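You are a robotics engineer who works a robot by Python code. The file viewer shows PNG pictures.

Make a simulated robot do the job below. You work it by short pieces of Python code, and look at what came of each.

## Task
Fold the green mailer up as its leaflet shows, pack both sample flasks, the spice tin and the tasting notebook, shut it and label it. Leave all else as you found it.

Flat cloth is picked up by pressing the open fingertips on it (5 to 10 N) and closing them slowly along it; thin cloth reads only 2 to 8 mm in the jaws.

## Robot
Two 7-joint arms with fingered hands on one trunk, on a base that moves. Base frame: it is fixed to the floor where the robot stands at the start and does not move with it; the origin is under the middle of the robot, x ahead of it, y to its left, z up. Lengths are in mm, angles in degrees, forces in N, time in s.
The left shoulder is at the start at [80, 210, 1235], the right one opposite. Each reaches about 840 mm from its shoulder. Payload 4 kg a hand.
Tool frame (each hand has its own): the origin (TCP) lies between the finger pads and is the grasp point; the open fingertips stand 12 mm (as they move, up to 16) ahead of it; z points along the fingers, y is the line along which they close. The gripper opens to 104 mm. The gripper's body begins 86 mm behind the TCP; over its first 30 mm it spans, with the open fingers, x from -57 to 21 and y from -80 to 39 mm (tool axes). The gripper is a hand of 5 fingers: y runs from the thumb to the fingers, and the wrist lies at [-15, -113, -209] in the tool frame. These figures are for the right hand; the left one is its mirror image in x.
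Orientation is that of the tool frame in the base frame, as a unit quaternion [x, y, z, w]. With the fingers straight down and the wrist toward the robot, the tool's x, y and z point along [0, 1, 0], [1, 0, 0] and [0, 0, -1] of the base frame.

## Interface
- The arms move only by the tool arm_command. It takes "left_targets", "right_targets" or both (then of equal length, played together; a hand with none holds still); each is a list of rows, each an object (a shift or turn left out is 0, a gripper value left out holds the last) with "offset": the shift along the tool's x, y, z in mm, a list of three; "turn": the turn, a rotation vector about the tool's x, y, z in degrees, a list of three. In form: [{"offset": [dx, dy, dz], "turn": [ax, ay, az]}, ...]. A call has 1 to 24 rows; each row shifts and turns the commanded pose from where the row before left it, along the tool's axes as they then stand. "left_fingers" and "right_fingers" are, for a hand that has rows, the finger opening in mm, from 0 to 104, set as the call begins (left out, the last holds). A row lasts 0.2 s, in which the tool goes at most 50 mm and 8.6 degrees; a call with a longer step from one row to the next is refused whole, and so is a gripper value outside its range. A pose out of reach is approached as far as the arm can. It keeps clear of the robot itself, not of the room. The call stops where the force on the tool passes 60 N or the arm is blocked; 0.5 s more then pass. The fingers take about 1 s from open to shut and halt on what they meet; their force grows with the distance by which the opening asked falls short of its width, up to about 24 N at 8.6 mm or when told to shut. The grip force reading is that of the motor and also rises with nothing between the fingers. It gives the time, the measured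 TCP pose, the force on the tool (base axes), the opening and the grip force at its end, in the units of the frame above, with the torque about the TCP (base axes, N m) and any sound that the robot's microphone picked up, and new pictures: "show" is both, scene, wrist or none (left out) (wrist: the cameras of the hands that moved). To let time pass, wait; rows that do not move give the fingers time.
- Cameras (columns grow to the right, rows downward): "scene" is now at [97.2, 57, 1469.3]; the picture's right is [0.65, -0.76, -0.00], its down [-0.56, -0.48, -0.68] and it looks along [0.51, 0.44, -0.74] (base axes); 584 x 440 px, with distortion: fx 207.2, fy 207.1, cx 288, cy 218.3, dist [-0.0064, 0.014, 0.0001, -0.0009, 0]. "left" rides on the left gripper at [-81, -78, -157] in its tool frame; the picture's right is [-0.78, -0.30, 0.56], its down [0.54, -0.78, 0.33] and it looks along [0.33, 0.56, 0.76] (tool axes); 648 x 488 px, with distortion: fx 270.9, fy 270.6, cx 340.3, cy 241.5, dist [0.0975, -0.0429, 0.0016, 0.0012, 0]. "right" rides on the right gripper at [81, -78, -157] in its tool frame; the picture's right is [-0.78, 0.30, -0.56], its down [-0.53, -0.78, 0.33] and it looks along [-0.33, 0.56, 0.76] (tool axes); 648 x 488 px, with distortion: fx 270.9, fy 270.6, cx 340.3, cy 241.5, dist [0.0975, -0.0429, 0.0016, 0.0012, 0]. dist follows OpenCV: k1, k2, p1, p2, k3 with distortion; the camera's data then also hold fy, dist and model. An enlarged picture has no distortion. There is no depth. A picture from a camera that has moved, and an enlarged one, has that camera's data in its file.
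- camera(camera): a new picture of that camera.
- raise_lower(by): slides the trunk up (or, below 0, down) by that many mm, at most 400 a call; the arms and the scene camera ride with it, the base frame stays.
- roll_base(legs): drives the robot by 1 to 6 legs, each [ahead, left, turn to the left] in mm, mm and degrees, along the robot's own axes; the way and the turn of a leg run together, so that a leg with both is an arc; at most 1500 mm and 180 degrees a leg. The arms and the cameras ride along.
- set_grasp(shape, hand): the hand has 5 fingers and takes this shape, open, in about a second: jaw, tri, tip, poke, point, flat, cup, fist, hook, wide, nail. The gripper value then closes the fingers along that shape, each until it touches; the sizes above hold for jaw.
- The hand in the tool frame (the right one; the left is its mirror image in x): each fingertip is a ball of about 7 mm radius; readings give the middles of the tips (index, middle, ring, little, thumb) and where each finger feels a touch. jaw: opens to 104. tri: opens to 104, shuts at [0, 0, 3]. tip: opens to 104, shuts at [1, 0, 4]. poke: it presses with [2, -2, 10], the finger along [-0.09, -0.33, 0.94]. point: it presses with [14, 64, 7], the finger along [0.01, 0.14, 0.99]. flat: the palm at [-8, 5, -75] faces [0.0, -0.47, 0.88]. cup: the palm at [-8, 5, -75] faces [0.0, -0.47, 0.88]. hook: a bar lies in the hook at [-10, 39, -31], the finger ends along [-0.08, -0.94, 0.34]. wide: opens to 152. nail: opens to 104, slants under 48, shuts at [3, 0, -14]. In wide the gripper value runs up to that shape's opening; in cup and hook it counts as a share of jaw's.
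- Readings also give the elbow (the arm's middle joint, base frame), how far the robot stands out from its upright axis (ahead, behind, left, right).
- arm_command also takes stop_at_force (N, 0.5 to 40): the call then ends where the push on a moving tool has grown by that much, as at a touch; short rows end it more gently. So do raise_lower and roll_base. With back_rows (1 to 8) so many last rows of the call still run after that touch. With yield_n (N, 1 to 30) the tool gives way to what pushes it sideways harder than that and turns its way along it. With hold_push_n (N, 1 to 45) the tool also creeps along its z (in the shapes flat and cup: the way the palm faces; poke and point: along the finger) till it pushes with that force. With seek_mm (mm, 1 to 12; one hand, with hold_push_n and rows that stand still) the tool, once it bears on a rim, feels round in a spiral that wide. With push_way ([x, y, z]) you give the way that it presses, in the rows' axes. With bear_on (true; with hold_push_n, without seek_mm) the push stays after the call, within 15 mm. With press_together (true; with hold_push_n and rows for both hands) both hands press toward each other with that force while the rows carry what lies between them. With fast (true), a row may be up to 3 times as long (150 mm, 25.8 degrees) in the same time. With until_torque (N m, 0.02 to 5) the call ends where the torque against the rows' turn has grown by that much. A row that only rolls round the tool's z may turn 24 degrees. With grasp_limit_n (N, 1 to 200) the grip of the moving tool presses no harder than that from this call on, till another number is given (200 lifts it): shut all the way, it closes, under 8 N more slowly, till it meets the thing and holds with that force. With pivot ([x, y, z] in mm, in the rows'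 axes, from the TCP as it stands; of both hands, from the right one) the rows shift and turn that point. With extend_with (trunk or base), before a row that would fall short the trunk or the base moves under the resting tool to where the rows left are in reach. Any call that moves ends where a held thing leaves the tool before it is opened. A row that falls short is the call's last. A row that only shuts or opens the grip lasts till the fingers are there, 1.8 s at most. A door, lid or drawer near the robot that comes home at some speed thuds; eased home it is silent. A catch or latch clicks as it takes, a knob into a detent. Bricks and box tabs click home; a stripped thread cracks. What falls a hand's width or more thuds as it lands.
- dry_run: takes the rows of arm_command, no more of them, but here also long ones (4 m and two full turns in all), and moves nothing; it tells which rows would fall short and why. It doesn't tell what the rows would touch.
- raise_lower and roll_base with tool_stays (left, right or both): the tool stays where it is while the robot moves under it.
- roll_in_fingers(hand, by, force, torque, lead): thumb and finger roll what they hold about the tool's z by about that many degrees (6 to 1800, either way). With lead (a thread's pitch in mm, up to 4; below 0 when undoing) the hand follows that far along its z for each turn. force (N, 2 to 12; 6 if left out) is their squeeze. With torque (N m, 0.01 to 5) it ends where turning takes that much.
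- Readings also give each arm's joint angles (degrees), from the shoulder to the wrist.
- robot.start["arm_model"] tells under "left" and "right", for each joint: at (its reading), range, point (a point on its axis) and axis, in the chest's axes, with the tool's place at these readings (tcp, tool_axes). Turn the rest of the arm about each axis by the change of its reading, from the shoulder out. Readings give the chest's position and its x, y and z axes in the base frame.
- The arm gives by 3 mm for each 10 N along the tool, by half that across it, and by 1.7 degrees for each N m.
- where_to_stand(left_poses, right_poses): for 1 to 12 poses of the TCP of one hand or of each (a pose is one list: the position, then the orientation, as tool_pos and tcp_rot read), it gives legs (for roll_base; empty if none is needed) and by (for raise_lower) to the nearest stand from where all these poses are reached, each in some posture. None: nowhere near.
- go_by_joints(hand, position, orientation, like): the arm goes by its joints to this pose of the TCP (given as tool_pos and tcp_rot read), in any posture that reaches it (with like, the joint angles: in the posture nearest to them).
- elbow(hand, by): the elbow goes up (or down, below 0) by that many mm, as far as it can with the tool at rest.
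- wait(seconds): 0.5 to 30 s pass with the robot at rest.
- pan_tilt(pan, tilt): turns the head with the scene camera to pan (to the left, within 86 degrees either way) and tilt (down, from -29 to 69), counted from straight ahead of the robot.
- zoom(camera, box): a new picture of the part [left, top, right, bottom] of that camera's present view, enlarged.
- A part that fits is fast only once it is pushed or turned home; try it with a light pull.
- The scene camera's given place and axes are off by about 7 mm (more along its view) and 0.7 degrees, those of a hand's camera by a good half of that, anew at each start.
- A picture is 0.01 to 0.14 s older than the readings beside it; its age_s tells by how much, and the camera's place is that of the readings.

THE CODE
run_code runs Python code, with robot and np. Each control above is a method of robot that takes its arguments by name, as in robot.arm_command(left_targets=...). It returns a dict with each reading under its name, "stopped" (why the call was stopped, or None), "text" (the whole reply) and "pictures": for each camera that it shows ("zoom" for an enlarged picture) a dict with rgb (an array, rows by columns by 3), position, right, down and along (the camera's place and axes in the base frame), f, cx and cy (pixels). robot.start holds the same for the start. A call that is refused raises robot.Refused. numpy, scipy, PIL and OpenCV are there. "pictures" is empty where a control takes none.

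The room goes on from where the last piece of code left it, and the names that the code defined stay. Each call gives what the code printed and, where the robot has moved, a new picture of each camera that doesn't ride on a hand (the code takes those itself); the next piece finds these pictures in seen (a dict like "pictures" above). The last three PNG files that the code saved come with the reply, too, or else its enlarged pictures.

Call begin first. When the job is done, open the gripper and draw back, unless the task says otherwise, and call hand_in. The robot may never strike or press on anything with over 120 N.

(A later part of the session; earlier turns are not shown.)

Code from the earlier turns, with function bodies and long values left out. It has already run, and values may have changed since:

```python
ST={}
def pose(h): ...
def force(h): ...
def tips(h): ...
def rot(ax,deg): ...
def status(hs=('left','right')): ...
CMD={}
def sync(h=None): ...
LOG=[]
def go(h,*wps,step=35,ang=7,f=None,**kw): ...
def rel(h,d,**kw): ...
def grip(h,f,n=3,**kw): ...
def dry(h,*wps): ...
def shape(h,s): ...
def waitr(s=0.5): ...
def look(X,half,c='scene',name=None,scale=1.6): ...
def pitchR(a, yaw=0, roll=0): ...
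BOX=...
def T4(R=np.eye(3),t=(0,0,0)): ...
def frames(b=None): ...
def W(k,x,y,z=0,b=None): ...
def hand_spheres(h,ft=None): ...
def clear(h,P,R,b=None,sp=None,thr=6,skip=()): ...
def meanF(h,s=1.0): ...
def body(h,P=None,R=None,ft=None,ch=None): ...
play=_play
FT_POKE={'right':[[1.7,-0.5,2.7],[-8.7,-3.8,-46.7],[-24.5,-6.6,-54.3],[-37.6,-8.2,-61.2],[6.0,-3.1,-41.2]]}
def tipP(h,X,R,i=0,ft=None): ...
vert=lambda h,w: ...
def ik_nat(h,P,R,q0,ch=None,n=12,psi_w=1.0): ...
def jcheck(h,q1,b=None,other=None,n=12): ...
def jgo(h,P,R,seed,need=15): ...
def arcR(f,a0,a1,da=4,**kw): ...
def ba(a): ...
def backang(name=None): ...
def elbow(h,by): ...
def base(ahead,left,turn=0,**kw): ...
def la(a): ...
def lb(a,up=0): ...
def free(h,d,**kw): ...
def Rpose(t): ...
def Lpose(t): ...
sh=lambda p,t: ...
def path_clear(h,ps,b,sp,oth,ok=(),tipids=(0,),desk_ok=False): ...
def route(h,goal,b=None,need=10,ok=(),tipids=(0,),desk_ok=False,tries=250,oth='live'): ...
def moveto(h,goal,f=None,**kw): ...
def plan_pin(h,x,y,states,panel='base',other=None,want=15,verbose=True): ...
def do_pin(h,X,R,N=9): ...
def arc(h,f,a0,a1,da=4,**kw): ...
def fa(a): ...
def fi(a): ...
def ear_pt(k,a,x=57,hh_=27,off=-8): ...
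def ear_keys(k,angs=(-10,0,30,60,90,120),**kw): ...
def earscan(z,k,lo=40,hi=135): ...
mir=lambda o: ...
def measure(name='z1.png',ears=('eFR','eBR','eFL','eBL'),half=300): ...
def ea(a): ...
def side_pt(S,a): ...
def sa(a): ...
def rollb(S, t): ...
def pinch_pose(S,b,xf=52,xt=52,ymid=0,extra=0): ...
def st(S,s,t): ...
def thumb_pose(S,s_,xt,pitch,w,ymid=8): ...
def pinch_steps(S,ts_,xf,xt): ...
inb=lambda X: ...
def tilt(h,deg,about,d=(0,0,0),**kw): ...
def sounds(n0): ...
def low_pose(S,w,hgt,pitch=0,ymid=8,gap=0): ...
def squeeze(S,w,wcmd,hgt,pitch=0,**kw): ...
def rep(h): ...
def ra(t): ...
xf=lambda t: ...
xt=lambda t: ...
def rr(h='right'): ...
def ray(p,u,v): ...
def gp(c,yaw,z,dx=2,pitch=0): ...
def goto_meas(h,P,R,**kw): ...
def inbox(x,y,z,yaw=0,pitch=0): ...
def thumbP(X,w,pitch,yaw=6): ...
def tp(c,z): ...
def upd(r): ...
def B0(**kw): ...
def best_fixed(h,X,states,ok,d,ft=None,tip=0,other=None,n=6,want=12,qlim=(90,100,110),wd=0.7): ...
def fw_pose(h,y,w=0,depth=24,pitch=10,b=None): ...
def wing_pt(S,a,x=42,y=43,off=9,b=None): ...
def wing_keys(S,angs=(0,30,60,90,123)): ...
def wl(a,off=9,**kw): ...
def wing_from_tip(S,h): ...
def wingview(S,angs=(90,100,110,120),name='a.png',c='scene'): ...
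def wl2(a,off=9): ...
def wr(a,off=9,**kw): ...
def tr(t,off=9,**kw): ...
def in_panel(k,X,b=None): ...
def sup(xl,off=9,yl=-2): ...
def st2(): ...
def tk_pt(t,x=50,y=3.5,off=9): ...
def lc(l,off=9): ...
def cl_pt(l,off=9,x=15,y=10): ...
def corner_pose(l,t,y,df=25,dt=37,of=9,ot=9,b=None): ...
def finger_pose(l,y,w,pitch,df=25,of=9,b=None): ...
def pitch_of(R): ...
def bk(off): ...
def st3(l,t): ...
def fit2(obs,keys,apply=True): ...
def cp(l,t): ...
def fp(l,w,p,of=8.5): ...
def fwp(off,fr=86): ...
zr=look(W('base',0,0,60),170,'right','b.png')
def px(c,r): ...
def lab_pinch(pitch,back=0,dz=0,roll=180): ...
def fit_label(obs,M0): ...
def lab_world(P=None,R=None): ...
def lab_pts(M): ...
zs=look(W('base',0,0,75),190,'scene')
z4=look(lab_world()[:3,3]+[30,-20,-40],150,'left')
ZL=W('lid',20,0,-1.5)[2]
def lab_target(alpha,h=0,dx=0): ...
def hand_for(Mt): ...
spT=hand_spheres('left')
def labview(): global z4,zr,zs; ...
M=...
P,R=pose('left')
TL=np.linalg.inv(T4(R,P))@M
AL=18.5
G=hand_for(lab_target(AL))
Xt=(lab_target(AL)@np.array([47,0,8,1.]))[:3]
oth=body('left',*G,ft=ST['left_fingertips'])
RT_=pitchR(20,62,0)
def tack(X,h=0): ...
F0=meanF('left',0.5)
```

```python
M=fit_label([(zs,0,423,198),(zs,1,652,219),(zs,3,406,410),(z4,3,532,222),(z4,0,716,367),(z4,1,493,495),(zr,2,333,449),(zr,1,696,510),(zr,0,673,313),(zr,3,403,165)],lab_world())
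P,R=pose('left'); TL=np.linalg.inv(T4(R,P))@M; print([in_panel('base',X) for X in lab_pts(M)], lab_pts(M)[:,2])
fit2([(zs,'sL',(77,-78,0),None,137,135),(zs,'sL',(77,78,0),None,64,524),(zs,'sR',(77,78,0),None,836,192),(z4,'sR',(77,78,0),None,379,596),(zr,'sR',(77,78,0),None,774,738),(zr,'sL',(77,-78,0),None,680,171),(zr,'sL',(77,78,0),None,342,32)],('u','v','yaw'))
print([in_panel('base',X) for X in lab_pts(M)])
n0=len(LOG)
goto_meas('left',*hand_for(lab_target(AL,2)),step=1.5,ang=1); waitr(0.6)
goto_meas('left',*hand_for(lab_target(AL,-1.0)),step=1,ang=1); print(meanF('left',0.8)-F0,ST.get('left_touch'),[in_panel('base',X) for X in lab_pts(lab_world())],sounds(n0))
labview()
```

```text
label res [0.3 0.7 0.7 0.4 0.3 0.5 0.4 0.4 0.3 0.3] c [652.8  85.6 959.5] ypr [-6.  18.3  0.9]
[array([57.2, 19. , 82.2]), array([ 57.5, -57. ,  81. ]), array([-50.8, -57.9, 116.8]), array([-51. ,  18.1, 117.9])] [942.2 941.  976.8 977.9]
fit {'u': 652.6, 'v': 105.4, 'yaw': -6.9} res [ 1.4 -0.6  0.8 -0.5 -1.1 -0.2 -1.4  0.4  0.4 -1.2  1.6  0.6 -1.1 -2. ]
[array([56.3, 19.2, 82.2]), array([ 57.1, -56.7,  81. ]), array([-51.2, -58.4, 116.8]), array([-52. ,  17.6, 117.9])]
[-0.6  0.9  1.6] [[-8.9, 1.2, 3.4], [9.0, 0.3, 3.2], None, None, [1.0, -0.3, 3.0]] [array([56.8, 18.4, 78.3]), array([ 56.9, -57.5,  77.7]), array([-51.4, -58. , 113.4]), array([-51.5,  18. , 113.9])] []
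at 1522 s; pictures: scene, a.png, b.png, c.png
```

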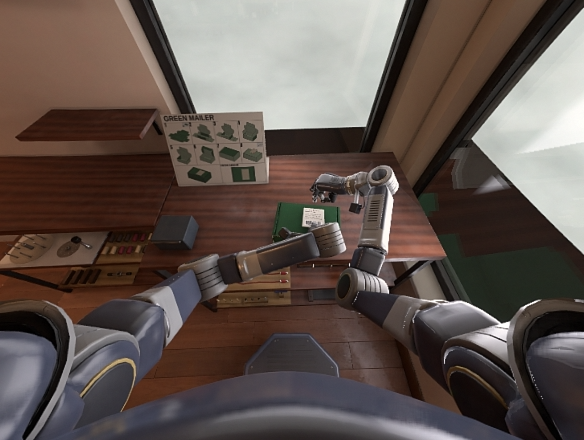

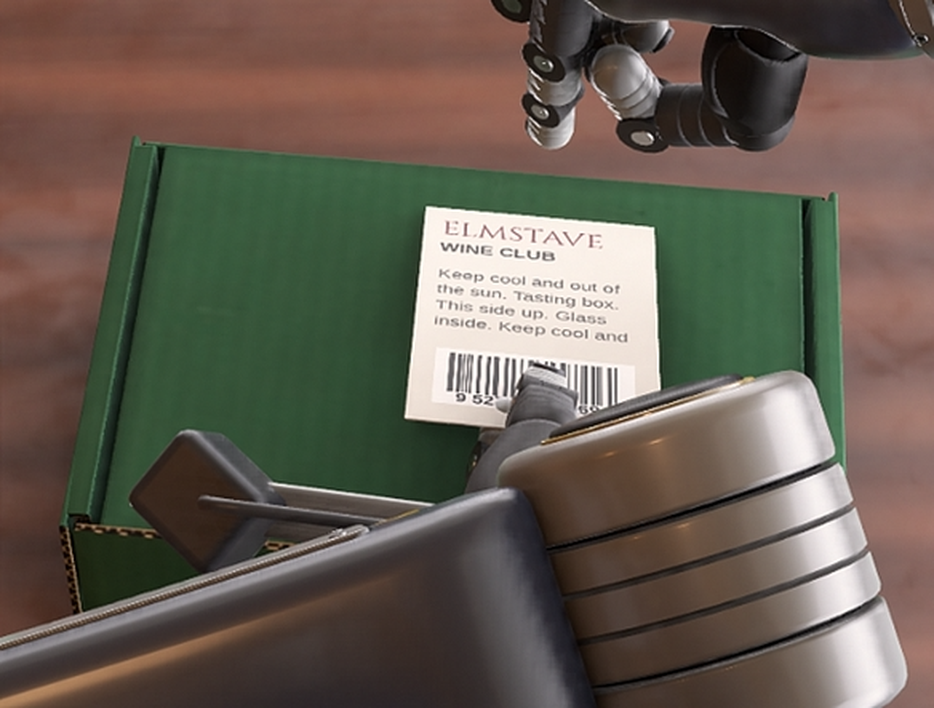

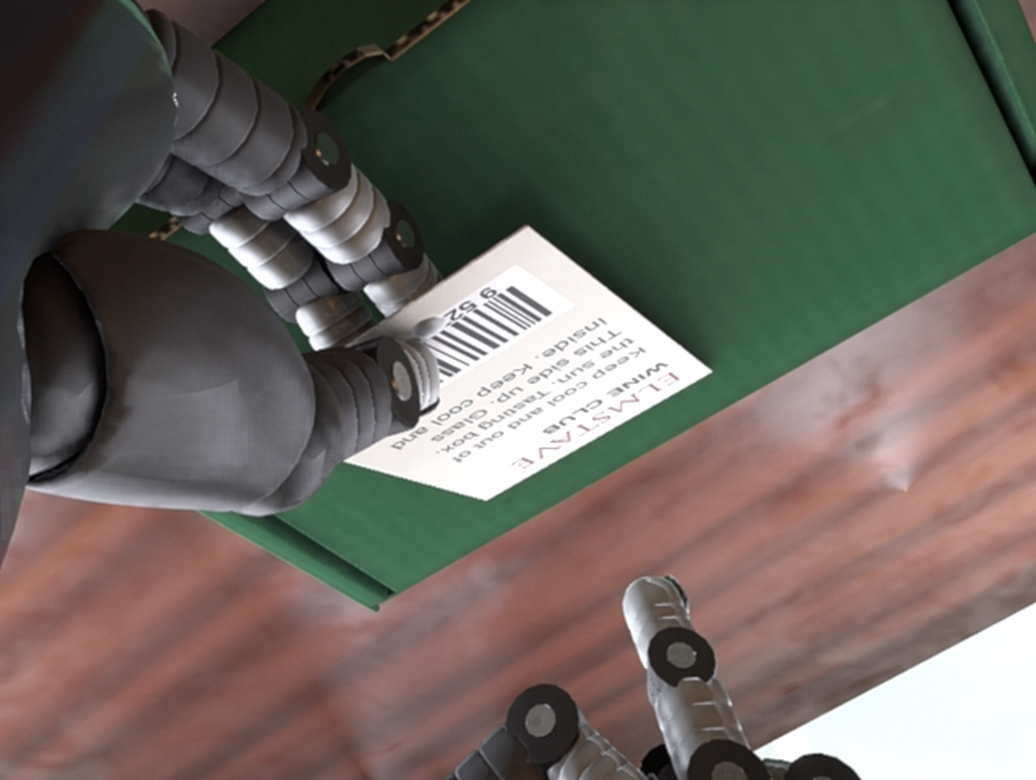

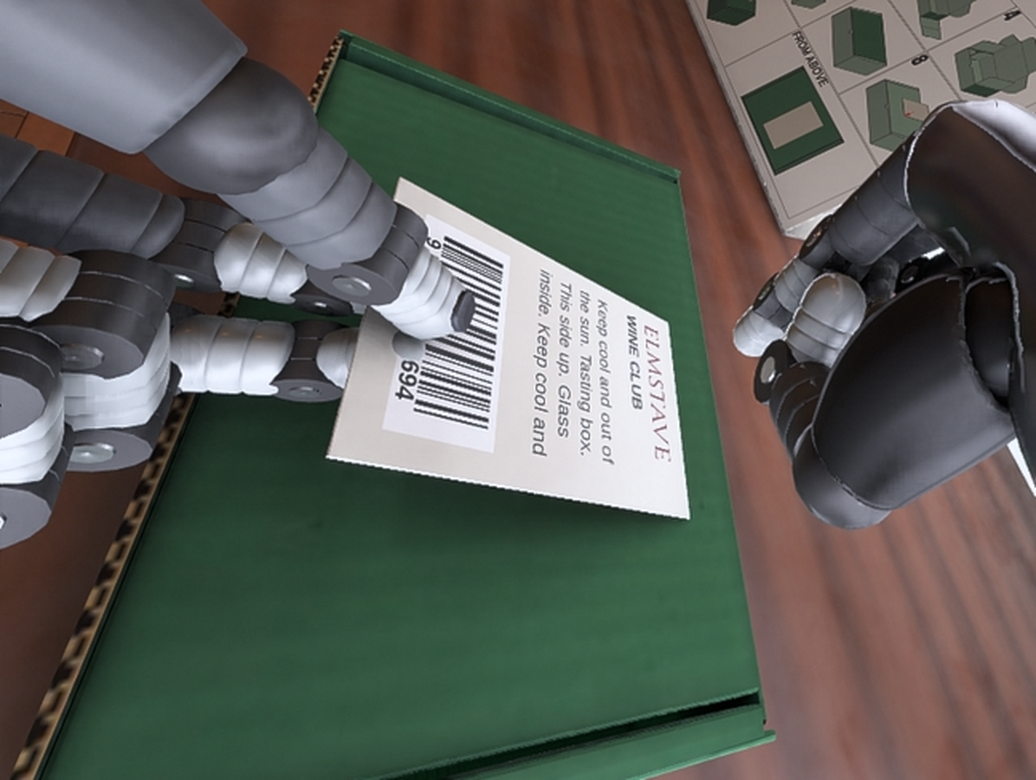

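```python
rel('left',(0,0,-2.2),step=1,quiet=True); print(meanF('left',0.8)-F0,ST.get('left_touch'),[in_panel('base',X) for X in lab_pts(lab_world())])
Xt=(lab_target(AL)@np.array([48,0,8,1.]))[:3]; print(Xt)
goto_meas('right',*tack(Xt,8),step=6); F0r=meanF('right',0.8); print(tips('right')[0])
for i in range(10):
    rel('right',(0,0,-1.3),step=1.3,quiet=True); F=meanF('right',0.6)-F0r; print(F,tips('right')[0],ST.get('right_touch'),force('left')-F0)
    if ST.get('right_touch') and F[2]>1.0: break
print(sounds(n0)); labview()
```

```text
[-0.2  0.2  0.1] [[-9.8, 0.6, 2.6], [8.0, 0.7, 2.8], None, None, [0.6, 0.2, 4.0]] [array([55.9, 18.4, 73. ]), array([ 56. , -57.6,  72.9]), array([-52.1, -57.8, 109.3]), array([-52.2,  18.2, 109.4])]
[700.9  79.8 946.9]
[700.6  81.8 956.1]
[-0.  -0.9  0.8] [699.9  81.4 953.6] None [-1.1  1.4  1.2]
[-0.  -0.1 -0.2] [700.   82.1 950.7] None [ 1.5 -0.6  1.5]
[-0.4 -1.3  0.2] [700.1  81.8 951.7] None [ 0.1  0.3 -0.3]
[-0.5  0.3  0.9] [700.3  82.1 948.5] None [-0.1  0.8  0.4]
[-0.1 -0.1  0.7] [700.7  81.7 948.4] None [-0.9  0.1  1.2]
[-0.7 -0.3  0.3] [701.6  82.3 946.1] None [0.3 0.6 0.1]
[-0.7 -0.5  2.7] [699.9  81.9 945.4] [[5.2, 1.2, 9.8], None, None, None, None] [ 0.2  0.2 -0.5]
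[]
at 1535 s; pictures: scene, a.png, b.png, c.png
```

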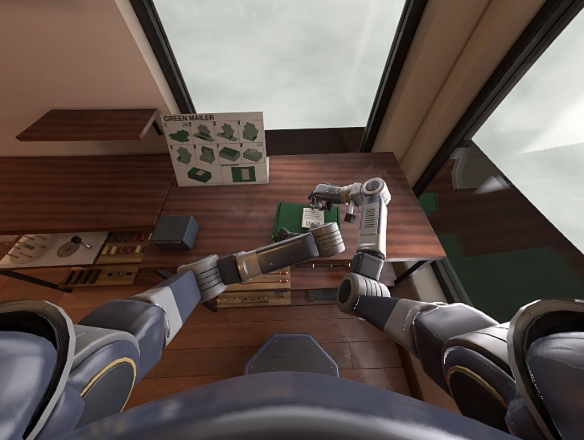

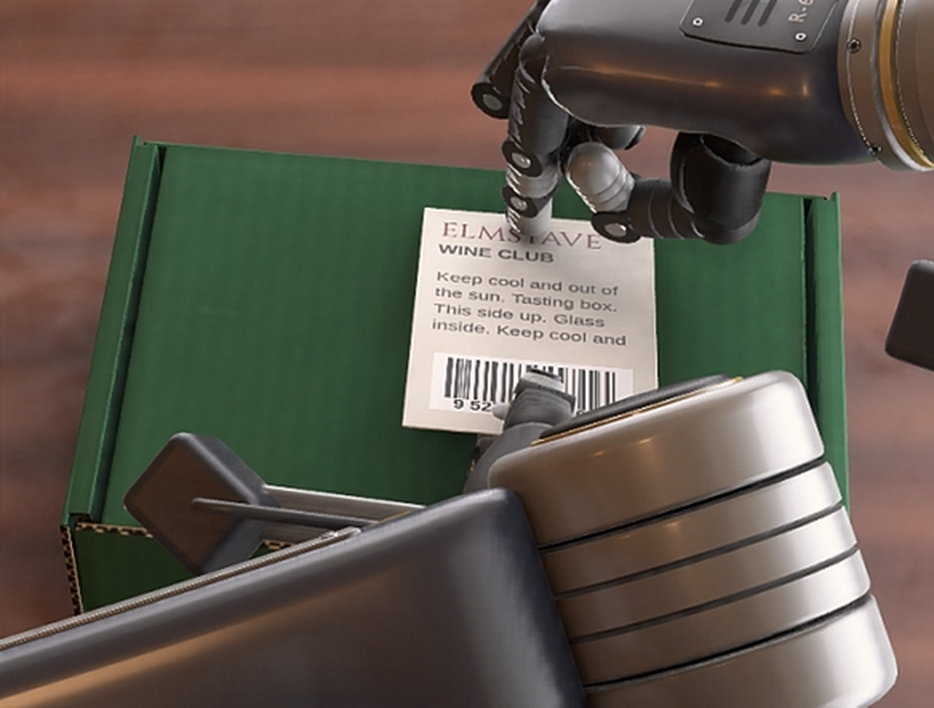

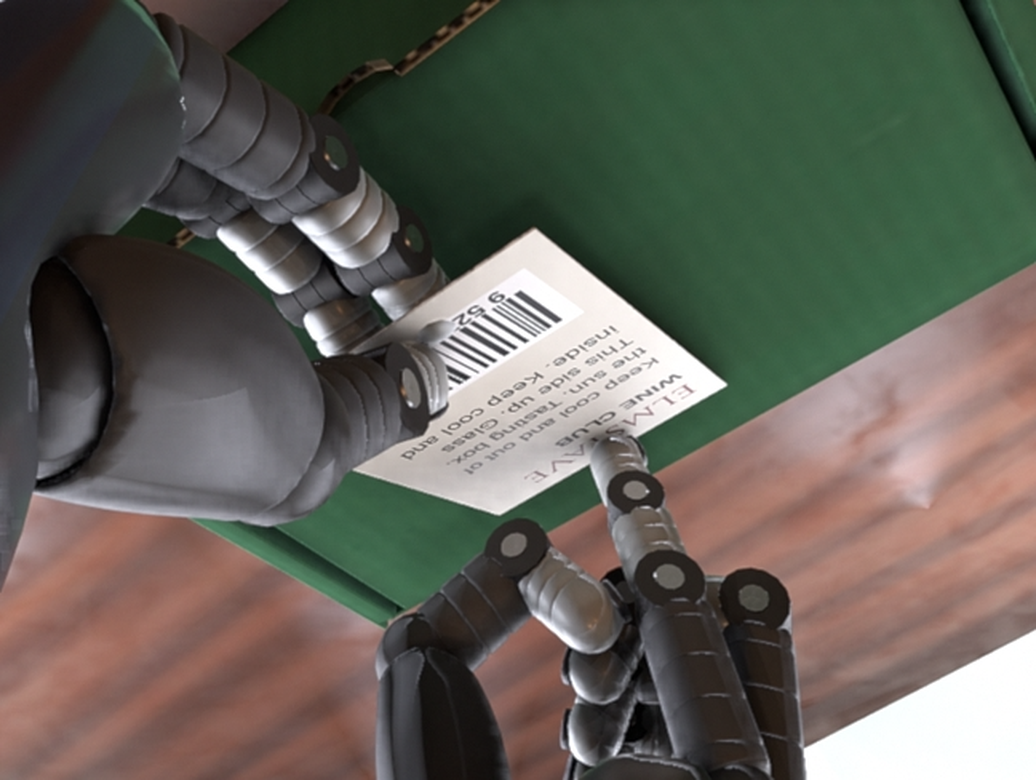

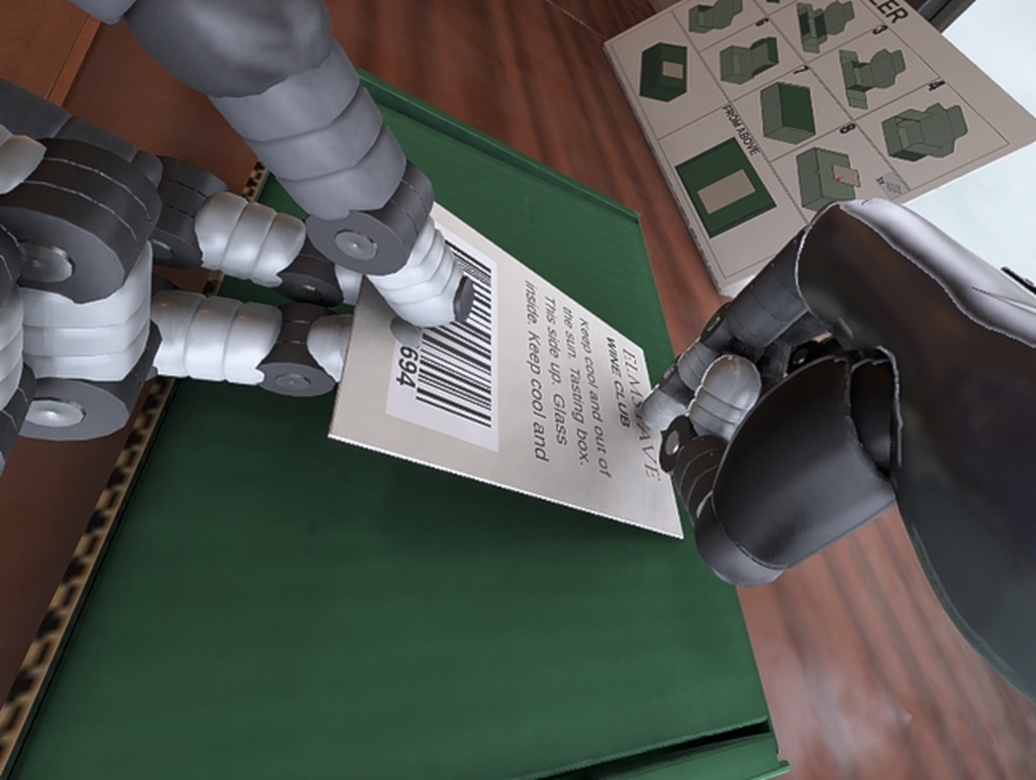

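```python
r=play(R=[CMD['right']]*4,quiet=True,hold_push_n=2.5,bear_on=True); print(force('right')-F0r,tips('right')[0],ST.get('right_touch'))
Ml=lab_target(AL); ex,en=Ml[:3,0],Ml[:3,2]
go('left',CMD['left'][0]+en*2,CMD['left'][0]+en*4,CMD['left'][0]+en*4,f=9,step=2,quiet=True); print(ST['left_width'],ST.get('left_touch'),force('left')-F0,tips('left')[[0,1,4]])
zr=look(W('base',0,-20,85),130,'right','a.png')
rel('left',-ex*10,step=2,quiet=True); print(ST.get('left_touch'),force('right')-F0r)
rel('left',np.array([-ex[0],-ex[1],0])*16,step=2,quiet=True); print(ST.get('left_touch'),meanF('right',1.0)-F0r,tips('right')[0],sounds(n0))
zr=look(W('base',0,-20,85),130,'right','b.png'); z4=look(W('base',0,-20,85),130,'left','c.png')
```

```text
[-0.5  0.2  3.8] [699.4  83.6 946.3] [[4.8, 2.1, 10.2], None, None, None, None]
7.7 None [0.8 0.9 0.5] [[607.7 101.3 962.9]
 [604.6  82.8 960.5]
 [613.7  90.2 982.5]]
None [-0.2  0.2  2.7]
None [-0.8  0.2  2.8] [699.9  83.4 945.1] []
at 1541 s; pictures: scene, a.png, b.png, c.png
```

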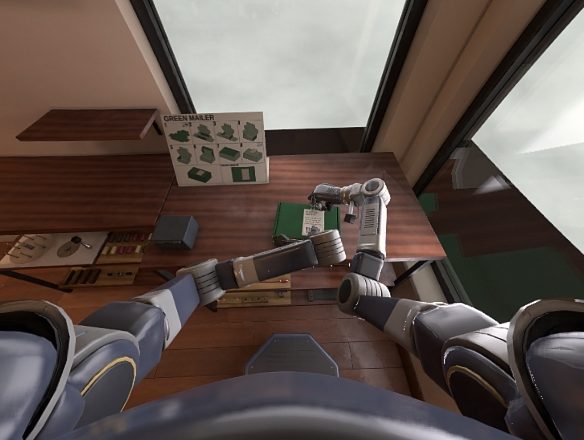

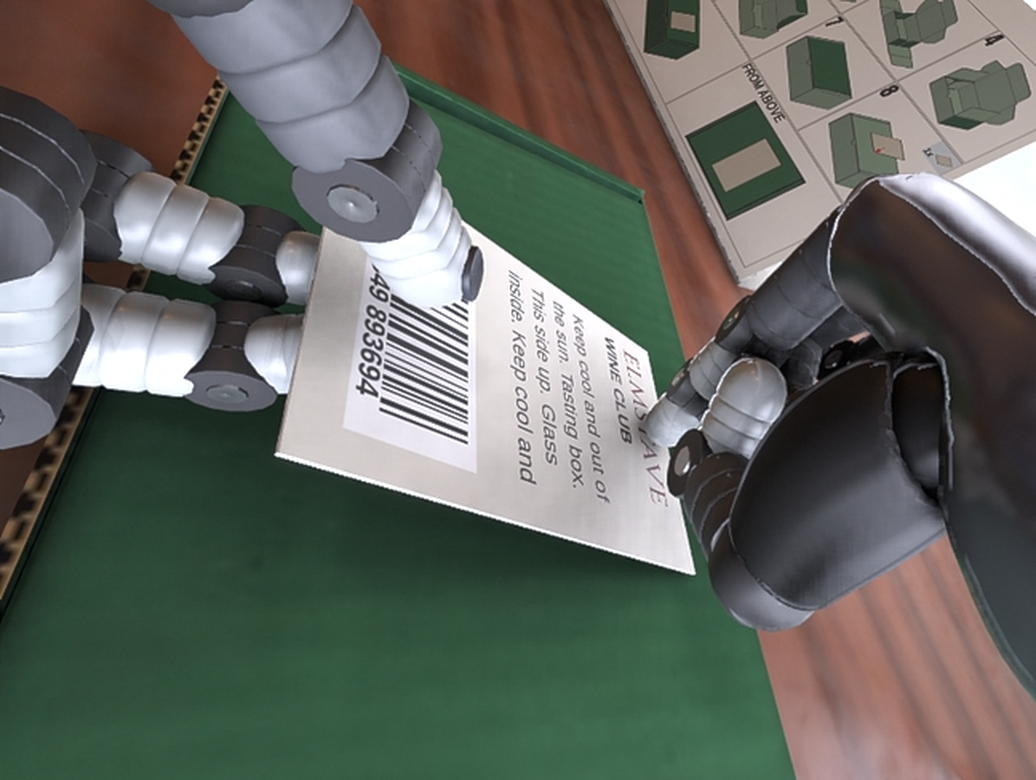

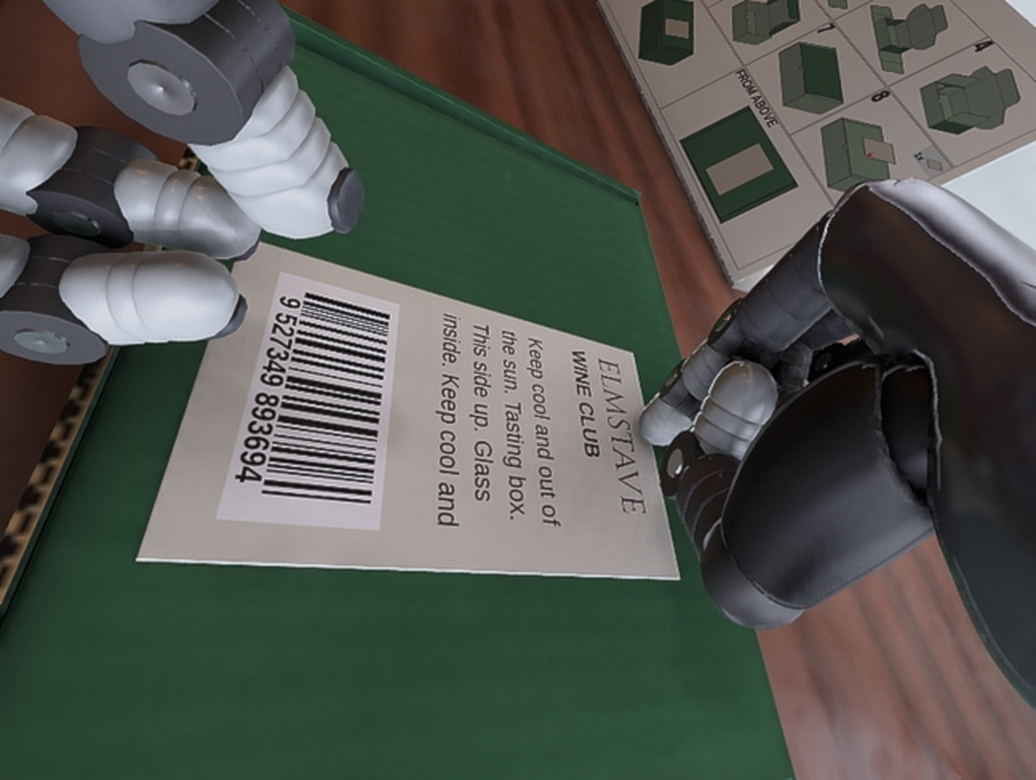

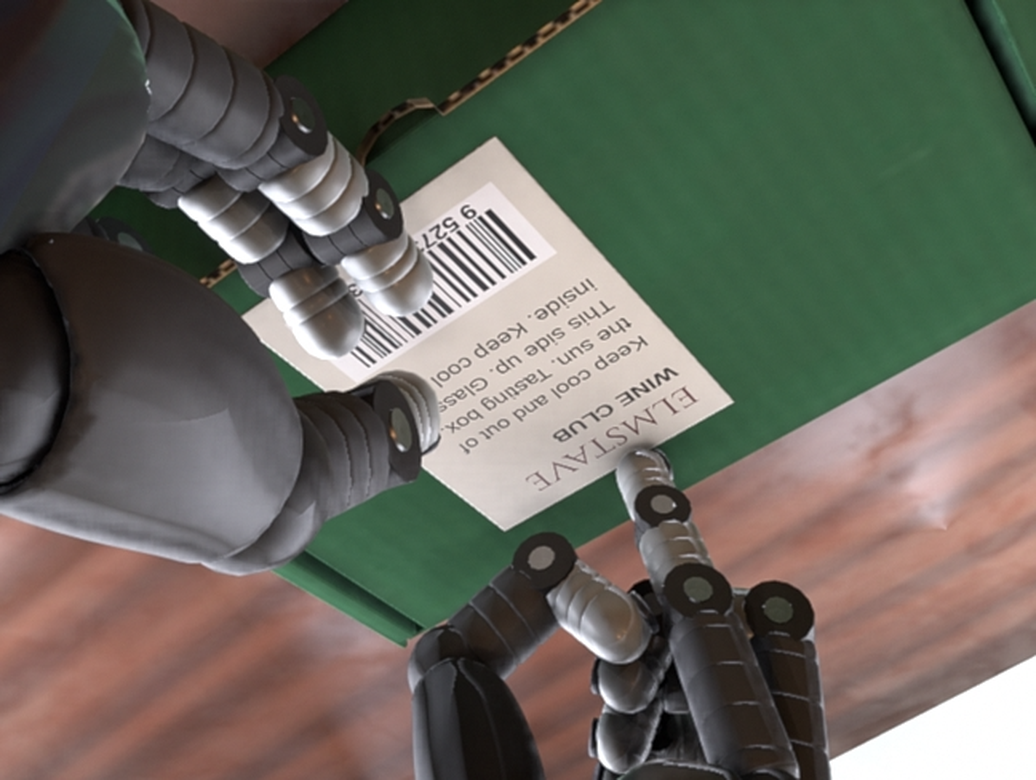

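```python
go('left',(CMD['left'][0]+[-20,20,40],CMD['left'][1]),(np.array([600,300,1050.]),pitchR(68,-6,175)),step=25,quiet=True); status()
zs=look(W('base',0,0,75),150,'scene','a.png')
M=fit_label([(zr,2,137,560),(zr,1,679,579),(zr,0,633,353),(z4,3,496,138),(z4,0,733,402),(z4,1,506,530)],T4(rot([0,0,1],BOX['yaw']),W('base',0,-19.6,75)))
print([in_panel('base',X) for X in lab_pts(M)], in_panel('base',M[:3,3]))
```

```text
L p [ 599.8  296.5 1050.4] z [0.92, -0.1, -0.37] y [-0.38, -0.05, -0.92] F [-0.4 -1.1 -0.3] w 9.8 g 0.0 tri q [44, 26, -71, 118, 14, -96, -145] elb [ 279.  480. 1056.]
R p [701.   80.4 947.3] z [0.16, 0.3, -0.94] y [0.44, 0.83, 0.34] F [-0.   1.3  0.9] w 0.0 g 0.0 poke q [-13, 34, 33, 64, 39, -82, -81] elb [ 344.    6. 1071.]
label res [0.6 0.9 0.4 0.3 0.6 0.4] c [645.3  84.3 935.1] ypr [-6.7 -1.5 -0.2]
[array([52.1, 16.4, 76.4]), array([ 52.4, -59.6,  76.6]), array([-61.6, -60. ,  73.7]), array([-61.8,  16. ,  73.5])] [ -4.7 -21.8  75.1]
at 1544 s; pictures: scene, a.png
```

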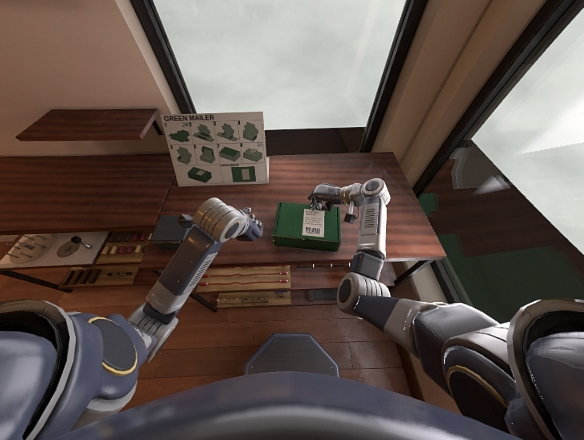

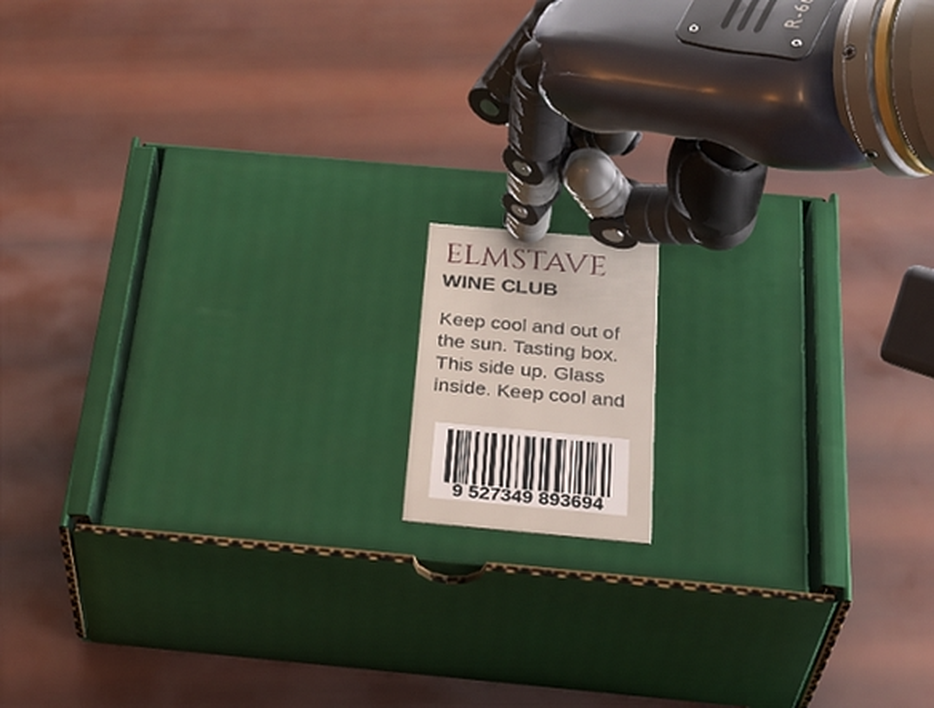

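```python
sync('right'); Fb=frames()['base']; d=Fb[:3,0]*5+Fb[:3,1]*1.5
print(in_panel('base',tips('right')[0]),meanF('right',0.6)-F0r)
go('right',CMD['right'][0]+d,step=1.2,quiet=True,hold_push_n=2); print(in_panel('base',tips('right')[0]),meanF('right',0.6)-F0r,ST.get('right_touch'))
free('right',(0,0,25),step=5)
zs=look(W('base',0,0,75),150,'scene','a.png')
```

```text
[ 49.5 -18.2  84.2] [-0.2  0.5  3. ]
[ 56.7 -11.   84.9] [0.4 0.7 1.6] [[3.5, 4.5, 11.1], None, None, None, None]
at 1549 s; pictures: scene, a.png
```

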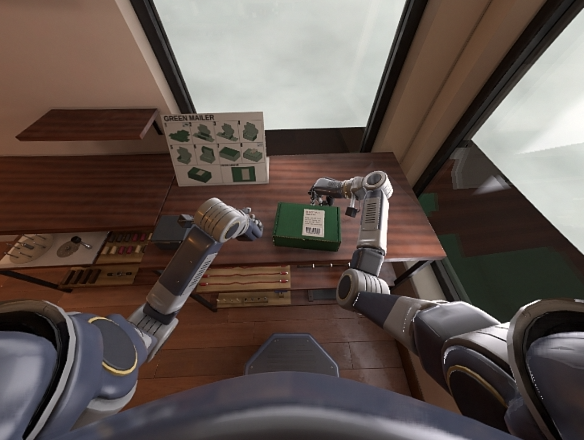

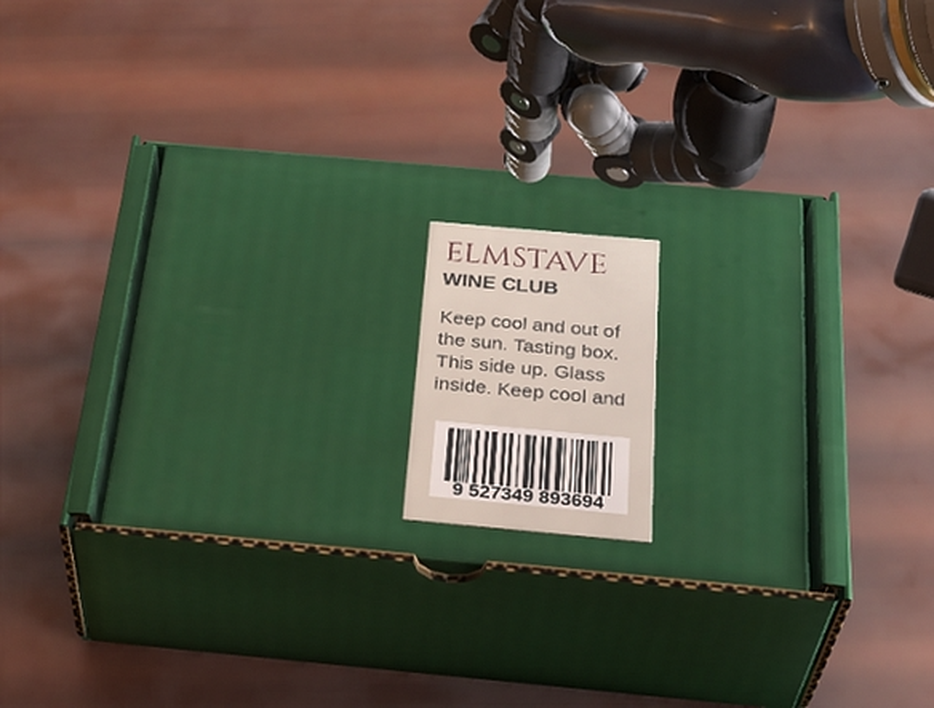

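```python
def lidpt(x,y,h=8): 
    X=W('base',x,y,0); X[2]=935.2+0.022*x+h; return X
def touch_press(x,y,N,hold=1.5):
    goto_meas('right',*tack(lidpt(x,y),14),step=15); goto_meas('right',*tack(lidpt(x,y),4),step=4); f0=meanF('right',0.5)
    for i in range(12):
        F=(force('right')-f0)[2] if i else 0
        rel('right',(0,0,-float(np.clip((N-F)/3.5,0.7,2.0))),step=2,quiet=True); F=(meanF('right',0.5)-f0)[2]
        if F>N-0.7 and ST.get('right_touch'): break
    if hold: waitr(hold)
    print((x,y),'F',(force('right')-f0).round(1),in_panel('base',tips('right')[0])); return f0
f0=touch_press(-5,-22,2.0,0)
rel('right',Fb[:3,0]*6+Fb[:3,1]*2,step=1.2,quiet=True); print(meanF('right',0.6)-f0,in_panel('base',tips('right')[0]))
free('right',(0,0,30),step=5)
zs=look(W('base',0,0,75),150,'scene','a.png')
```

```text
(-5, -22) F [-0.8 -1.2  3.5] [ -5.2 -20.   83.9]
[-1.7 -0.2  2.6] [ -0.7 -20.6  81.6]
at 1565 s; pictures: scene, a.png
```

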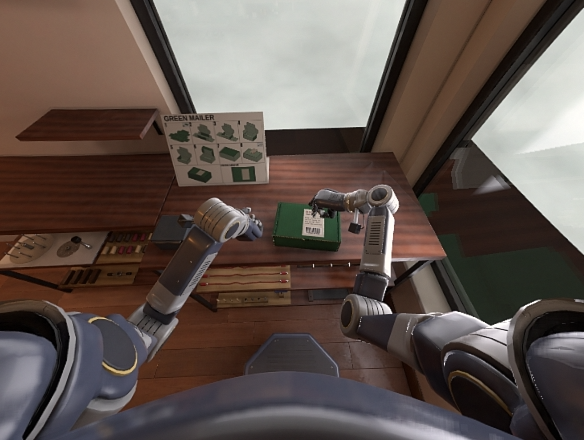

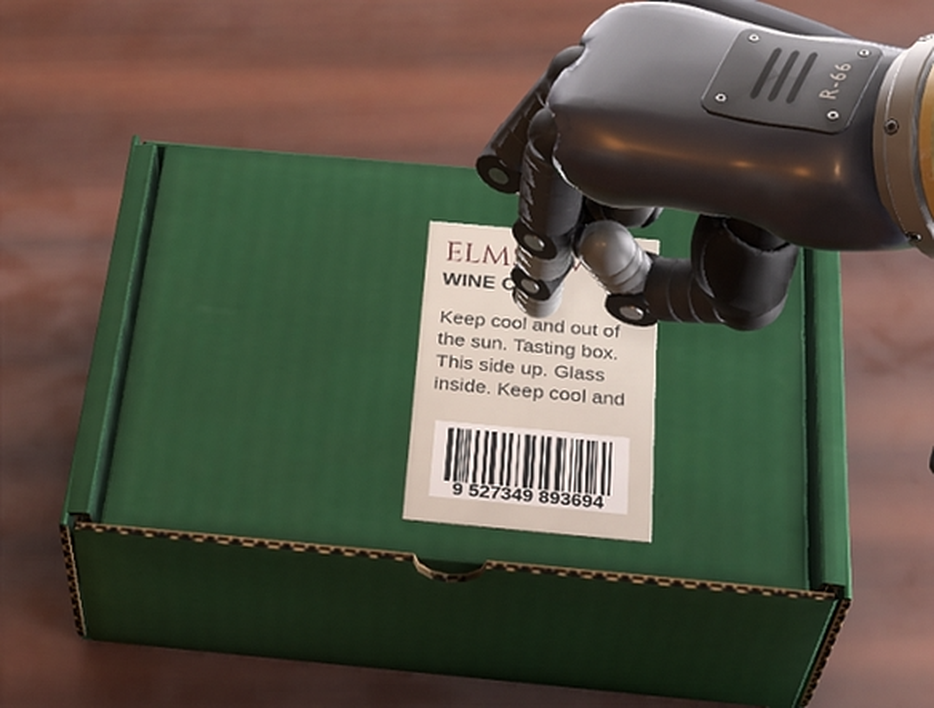

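```python
n0=len(LOG)
for x,y in ((-5,-22),(38,-22),(38,4),(-5,4),(-48,4),(-48,-22),(-48,-48),(-5,-48),(38,-48)):
    touch_press(x,y,8.0,1.2); free('right',(0,0,18),step=5)
print(sounds(n0))
rel('right',(0,-10,45),quiet=True)
zr=look(W('base',0,-20,75),130,'right','b.png')
go('right',(np.array([620,-130,1040.]),pitchR(25,35,0)),quiet=True)
zs=look(W('base',0,0,65),160,'scene','a.png'); status()
```

```text
(-5, -22) F [-2.5 -2.3  7.3] [ -6.2 -19.4  82.5]
(38, -22) F [2.1 1.9 5.2] [ 34.1 -21.1  83.7]
(38, 4) F [-3.  -0.8  8.7] [39.6  4.7 82.5]
(-5, 4) F [-0.9  0.2  8. ] [-5.2  5.2 82.3]
(-48, 4) F [-0.8 -1.3  7.9] [-47.5   6.3  79.9]
(-48, -22) F [2.5 2.4 7.6] [-47.8 -21.7  81. ]
(-48, -48) F [0.4 0.3 7.9] [-50.  -46.1  79.8]
(-5, -48) F [-2.5  0.4  8.8] [ -4.2 -47.3  82.3]
(38, -48) F [-1.9 -1.6  8.8] [ 36.8 -46.8  82.9]
[]
L p [ 599.8  296.7 1050.2] z [0.92, -0.1, -0.37] y [-0.38, -0.05, -0.92] F [ 0.1  0.2 -0.4] w 9.8 g 0.1 tri q [44, 26, -72, 118, 14, -95, -145] elb [ 277.  481. 1054.]
R p [ 621.6 -132.5 1040.4] z [0.35, 0.24, -0.91] y [0.74, 0.52, 0.42] F [-0.1  0.7  0. ] w 0.0 g 0.1 poke q [2, 26, 47, 95, 44, -99, -70] elb [ 318.  -30. 1053.]
at 1674 s; pictures: scene, b.png, a.png
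```

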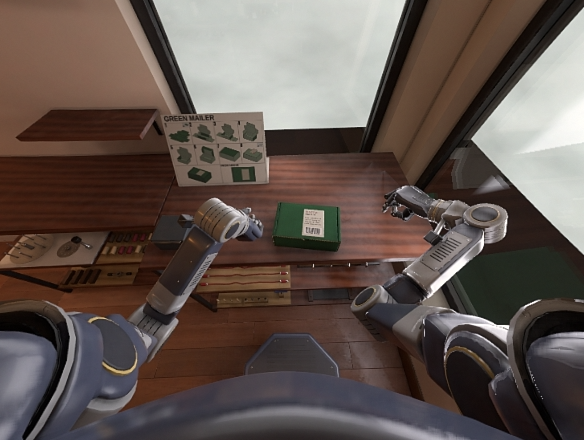

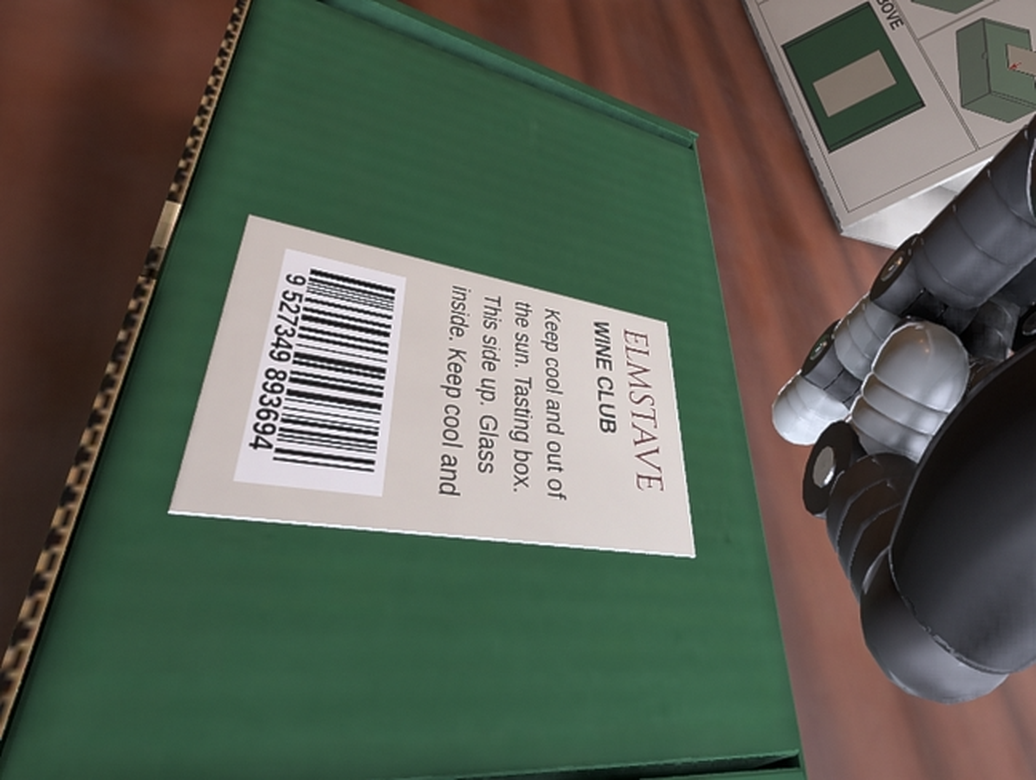

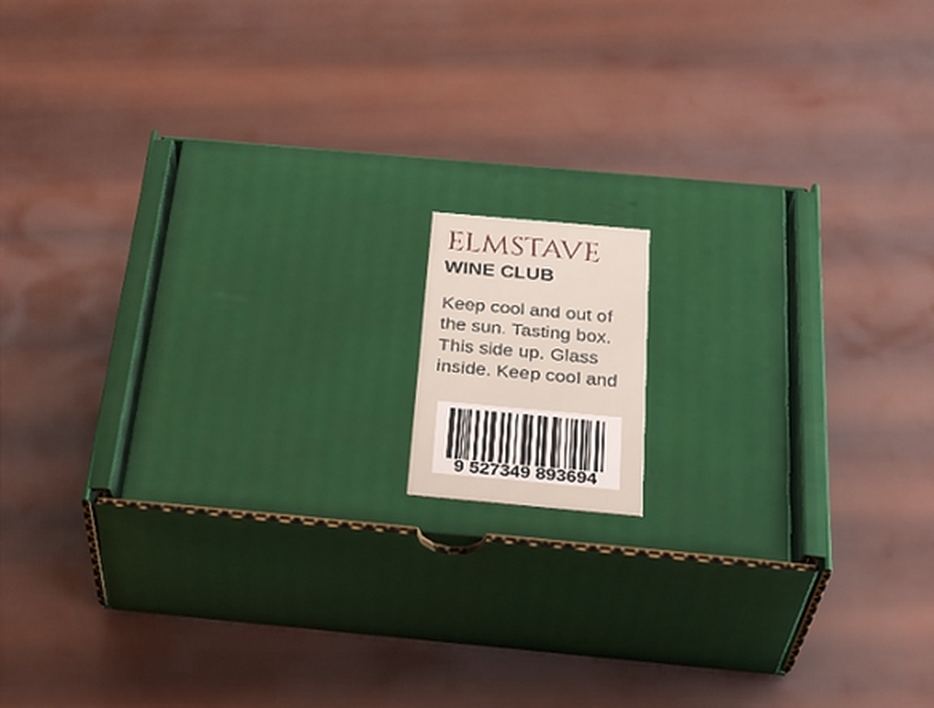

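```python
go('left',(np.array([620,340,1100.]),pitchR(55,0,115)),(np.array([630,350,1100.]),pitchR(35,0,50)),(np.array([620,350,1100.]),pitchR(25,-10,0)),quiet=True)
shape('left','jaw'); shape('right','jaw')
go('right',(np.array([600,-110,1100.]),pitchR(25,15,0)),f=95,quiet=True); grip('left',95,4,quiet=True)
base(-150,0,0); sync(); status(); print(ST['stands out'])
n0=len(LOG); waitr(30); print(sounds(n0))
zs=look(W('base',0,0,60),160,'scene','a.png')
zw=look([760,420,900],430,'scene','b.png')
zr=look(W('base',0,0,50),170,'right','c.png')
```

```text
base None [ -29.1  170.1 1328.9] [-85.8, 146.4, 20.3]
L p [ 470.4  346.5 1099.9] z [0.42, -0.07, -0.91] y [0.89, -0.15, 0.42] F [-0.3 -0.6 -0.2] w 96.3 g 0.1 jaw q [29, 9, -27, 123, 13, -69, -7] elb [  70.  399. 1031.]
R p [ 451.7 -111.3 1099.9] z [0.42, 0.11, -0.9] y [0.87, 0.24, 0.43] F [ 0.  -0.4 -0.3] w 96.1 g 0.1 jaw q [-11, 16, 48, 119, 35, -87, -43] elb [ 118.  -11. 1038.]
[566.0, 270.0, 298.0, 400.0]
[]
at 1717 s; pictures: scene, a.png, b.png, c.png
```

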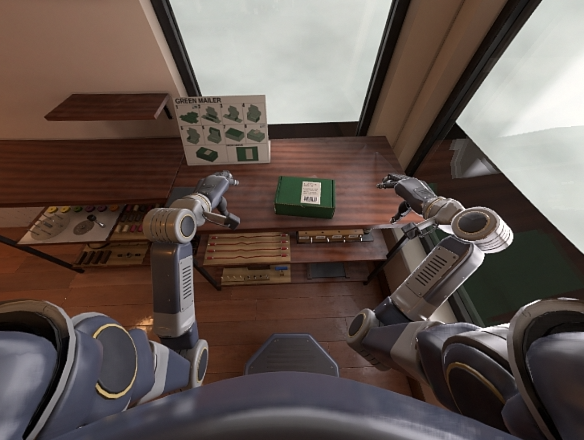

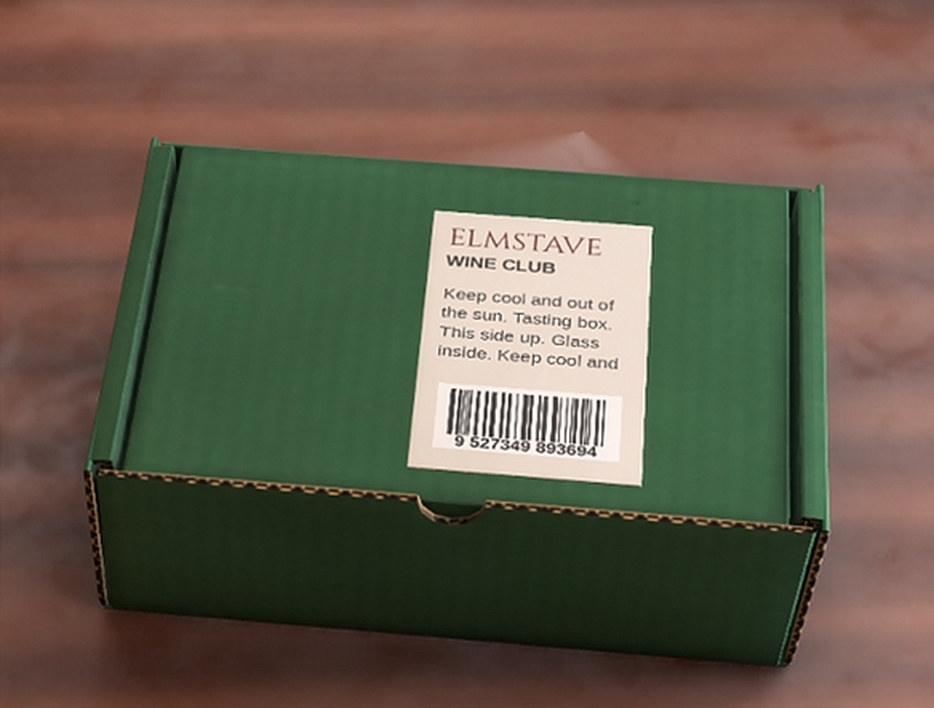

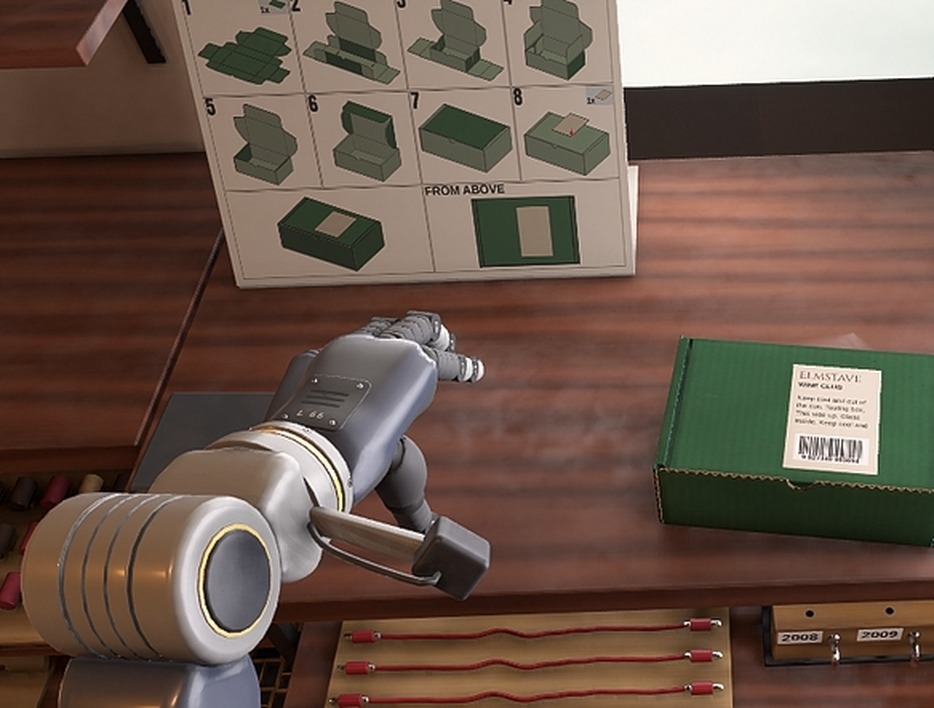

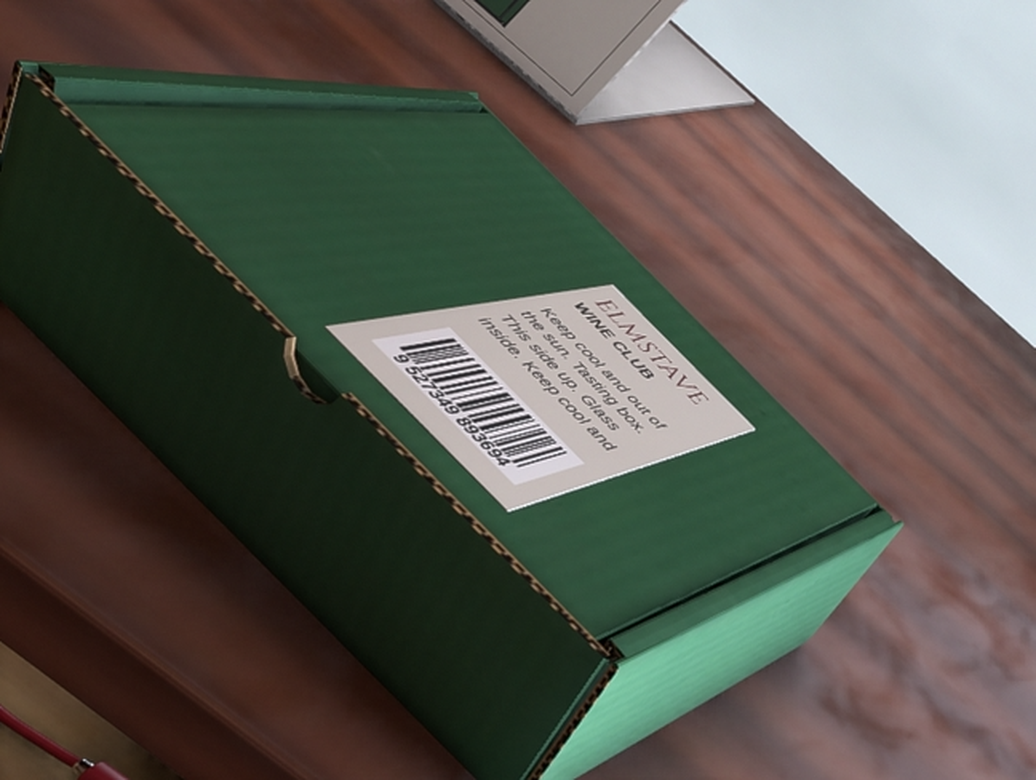

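Request:
hand_in()

```text
Handed in.
```

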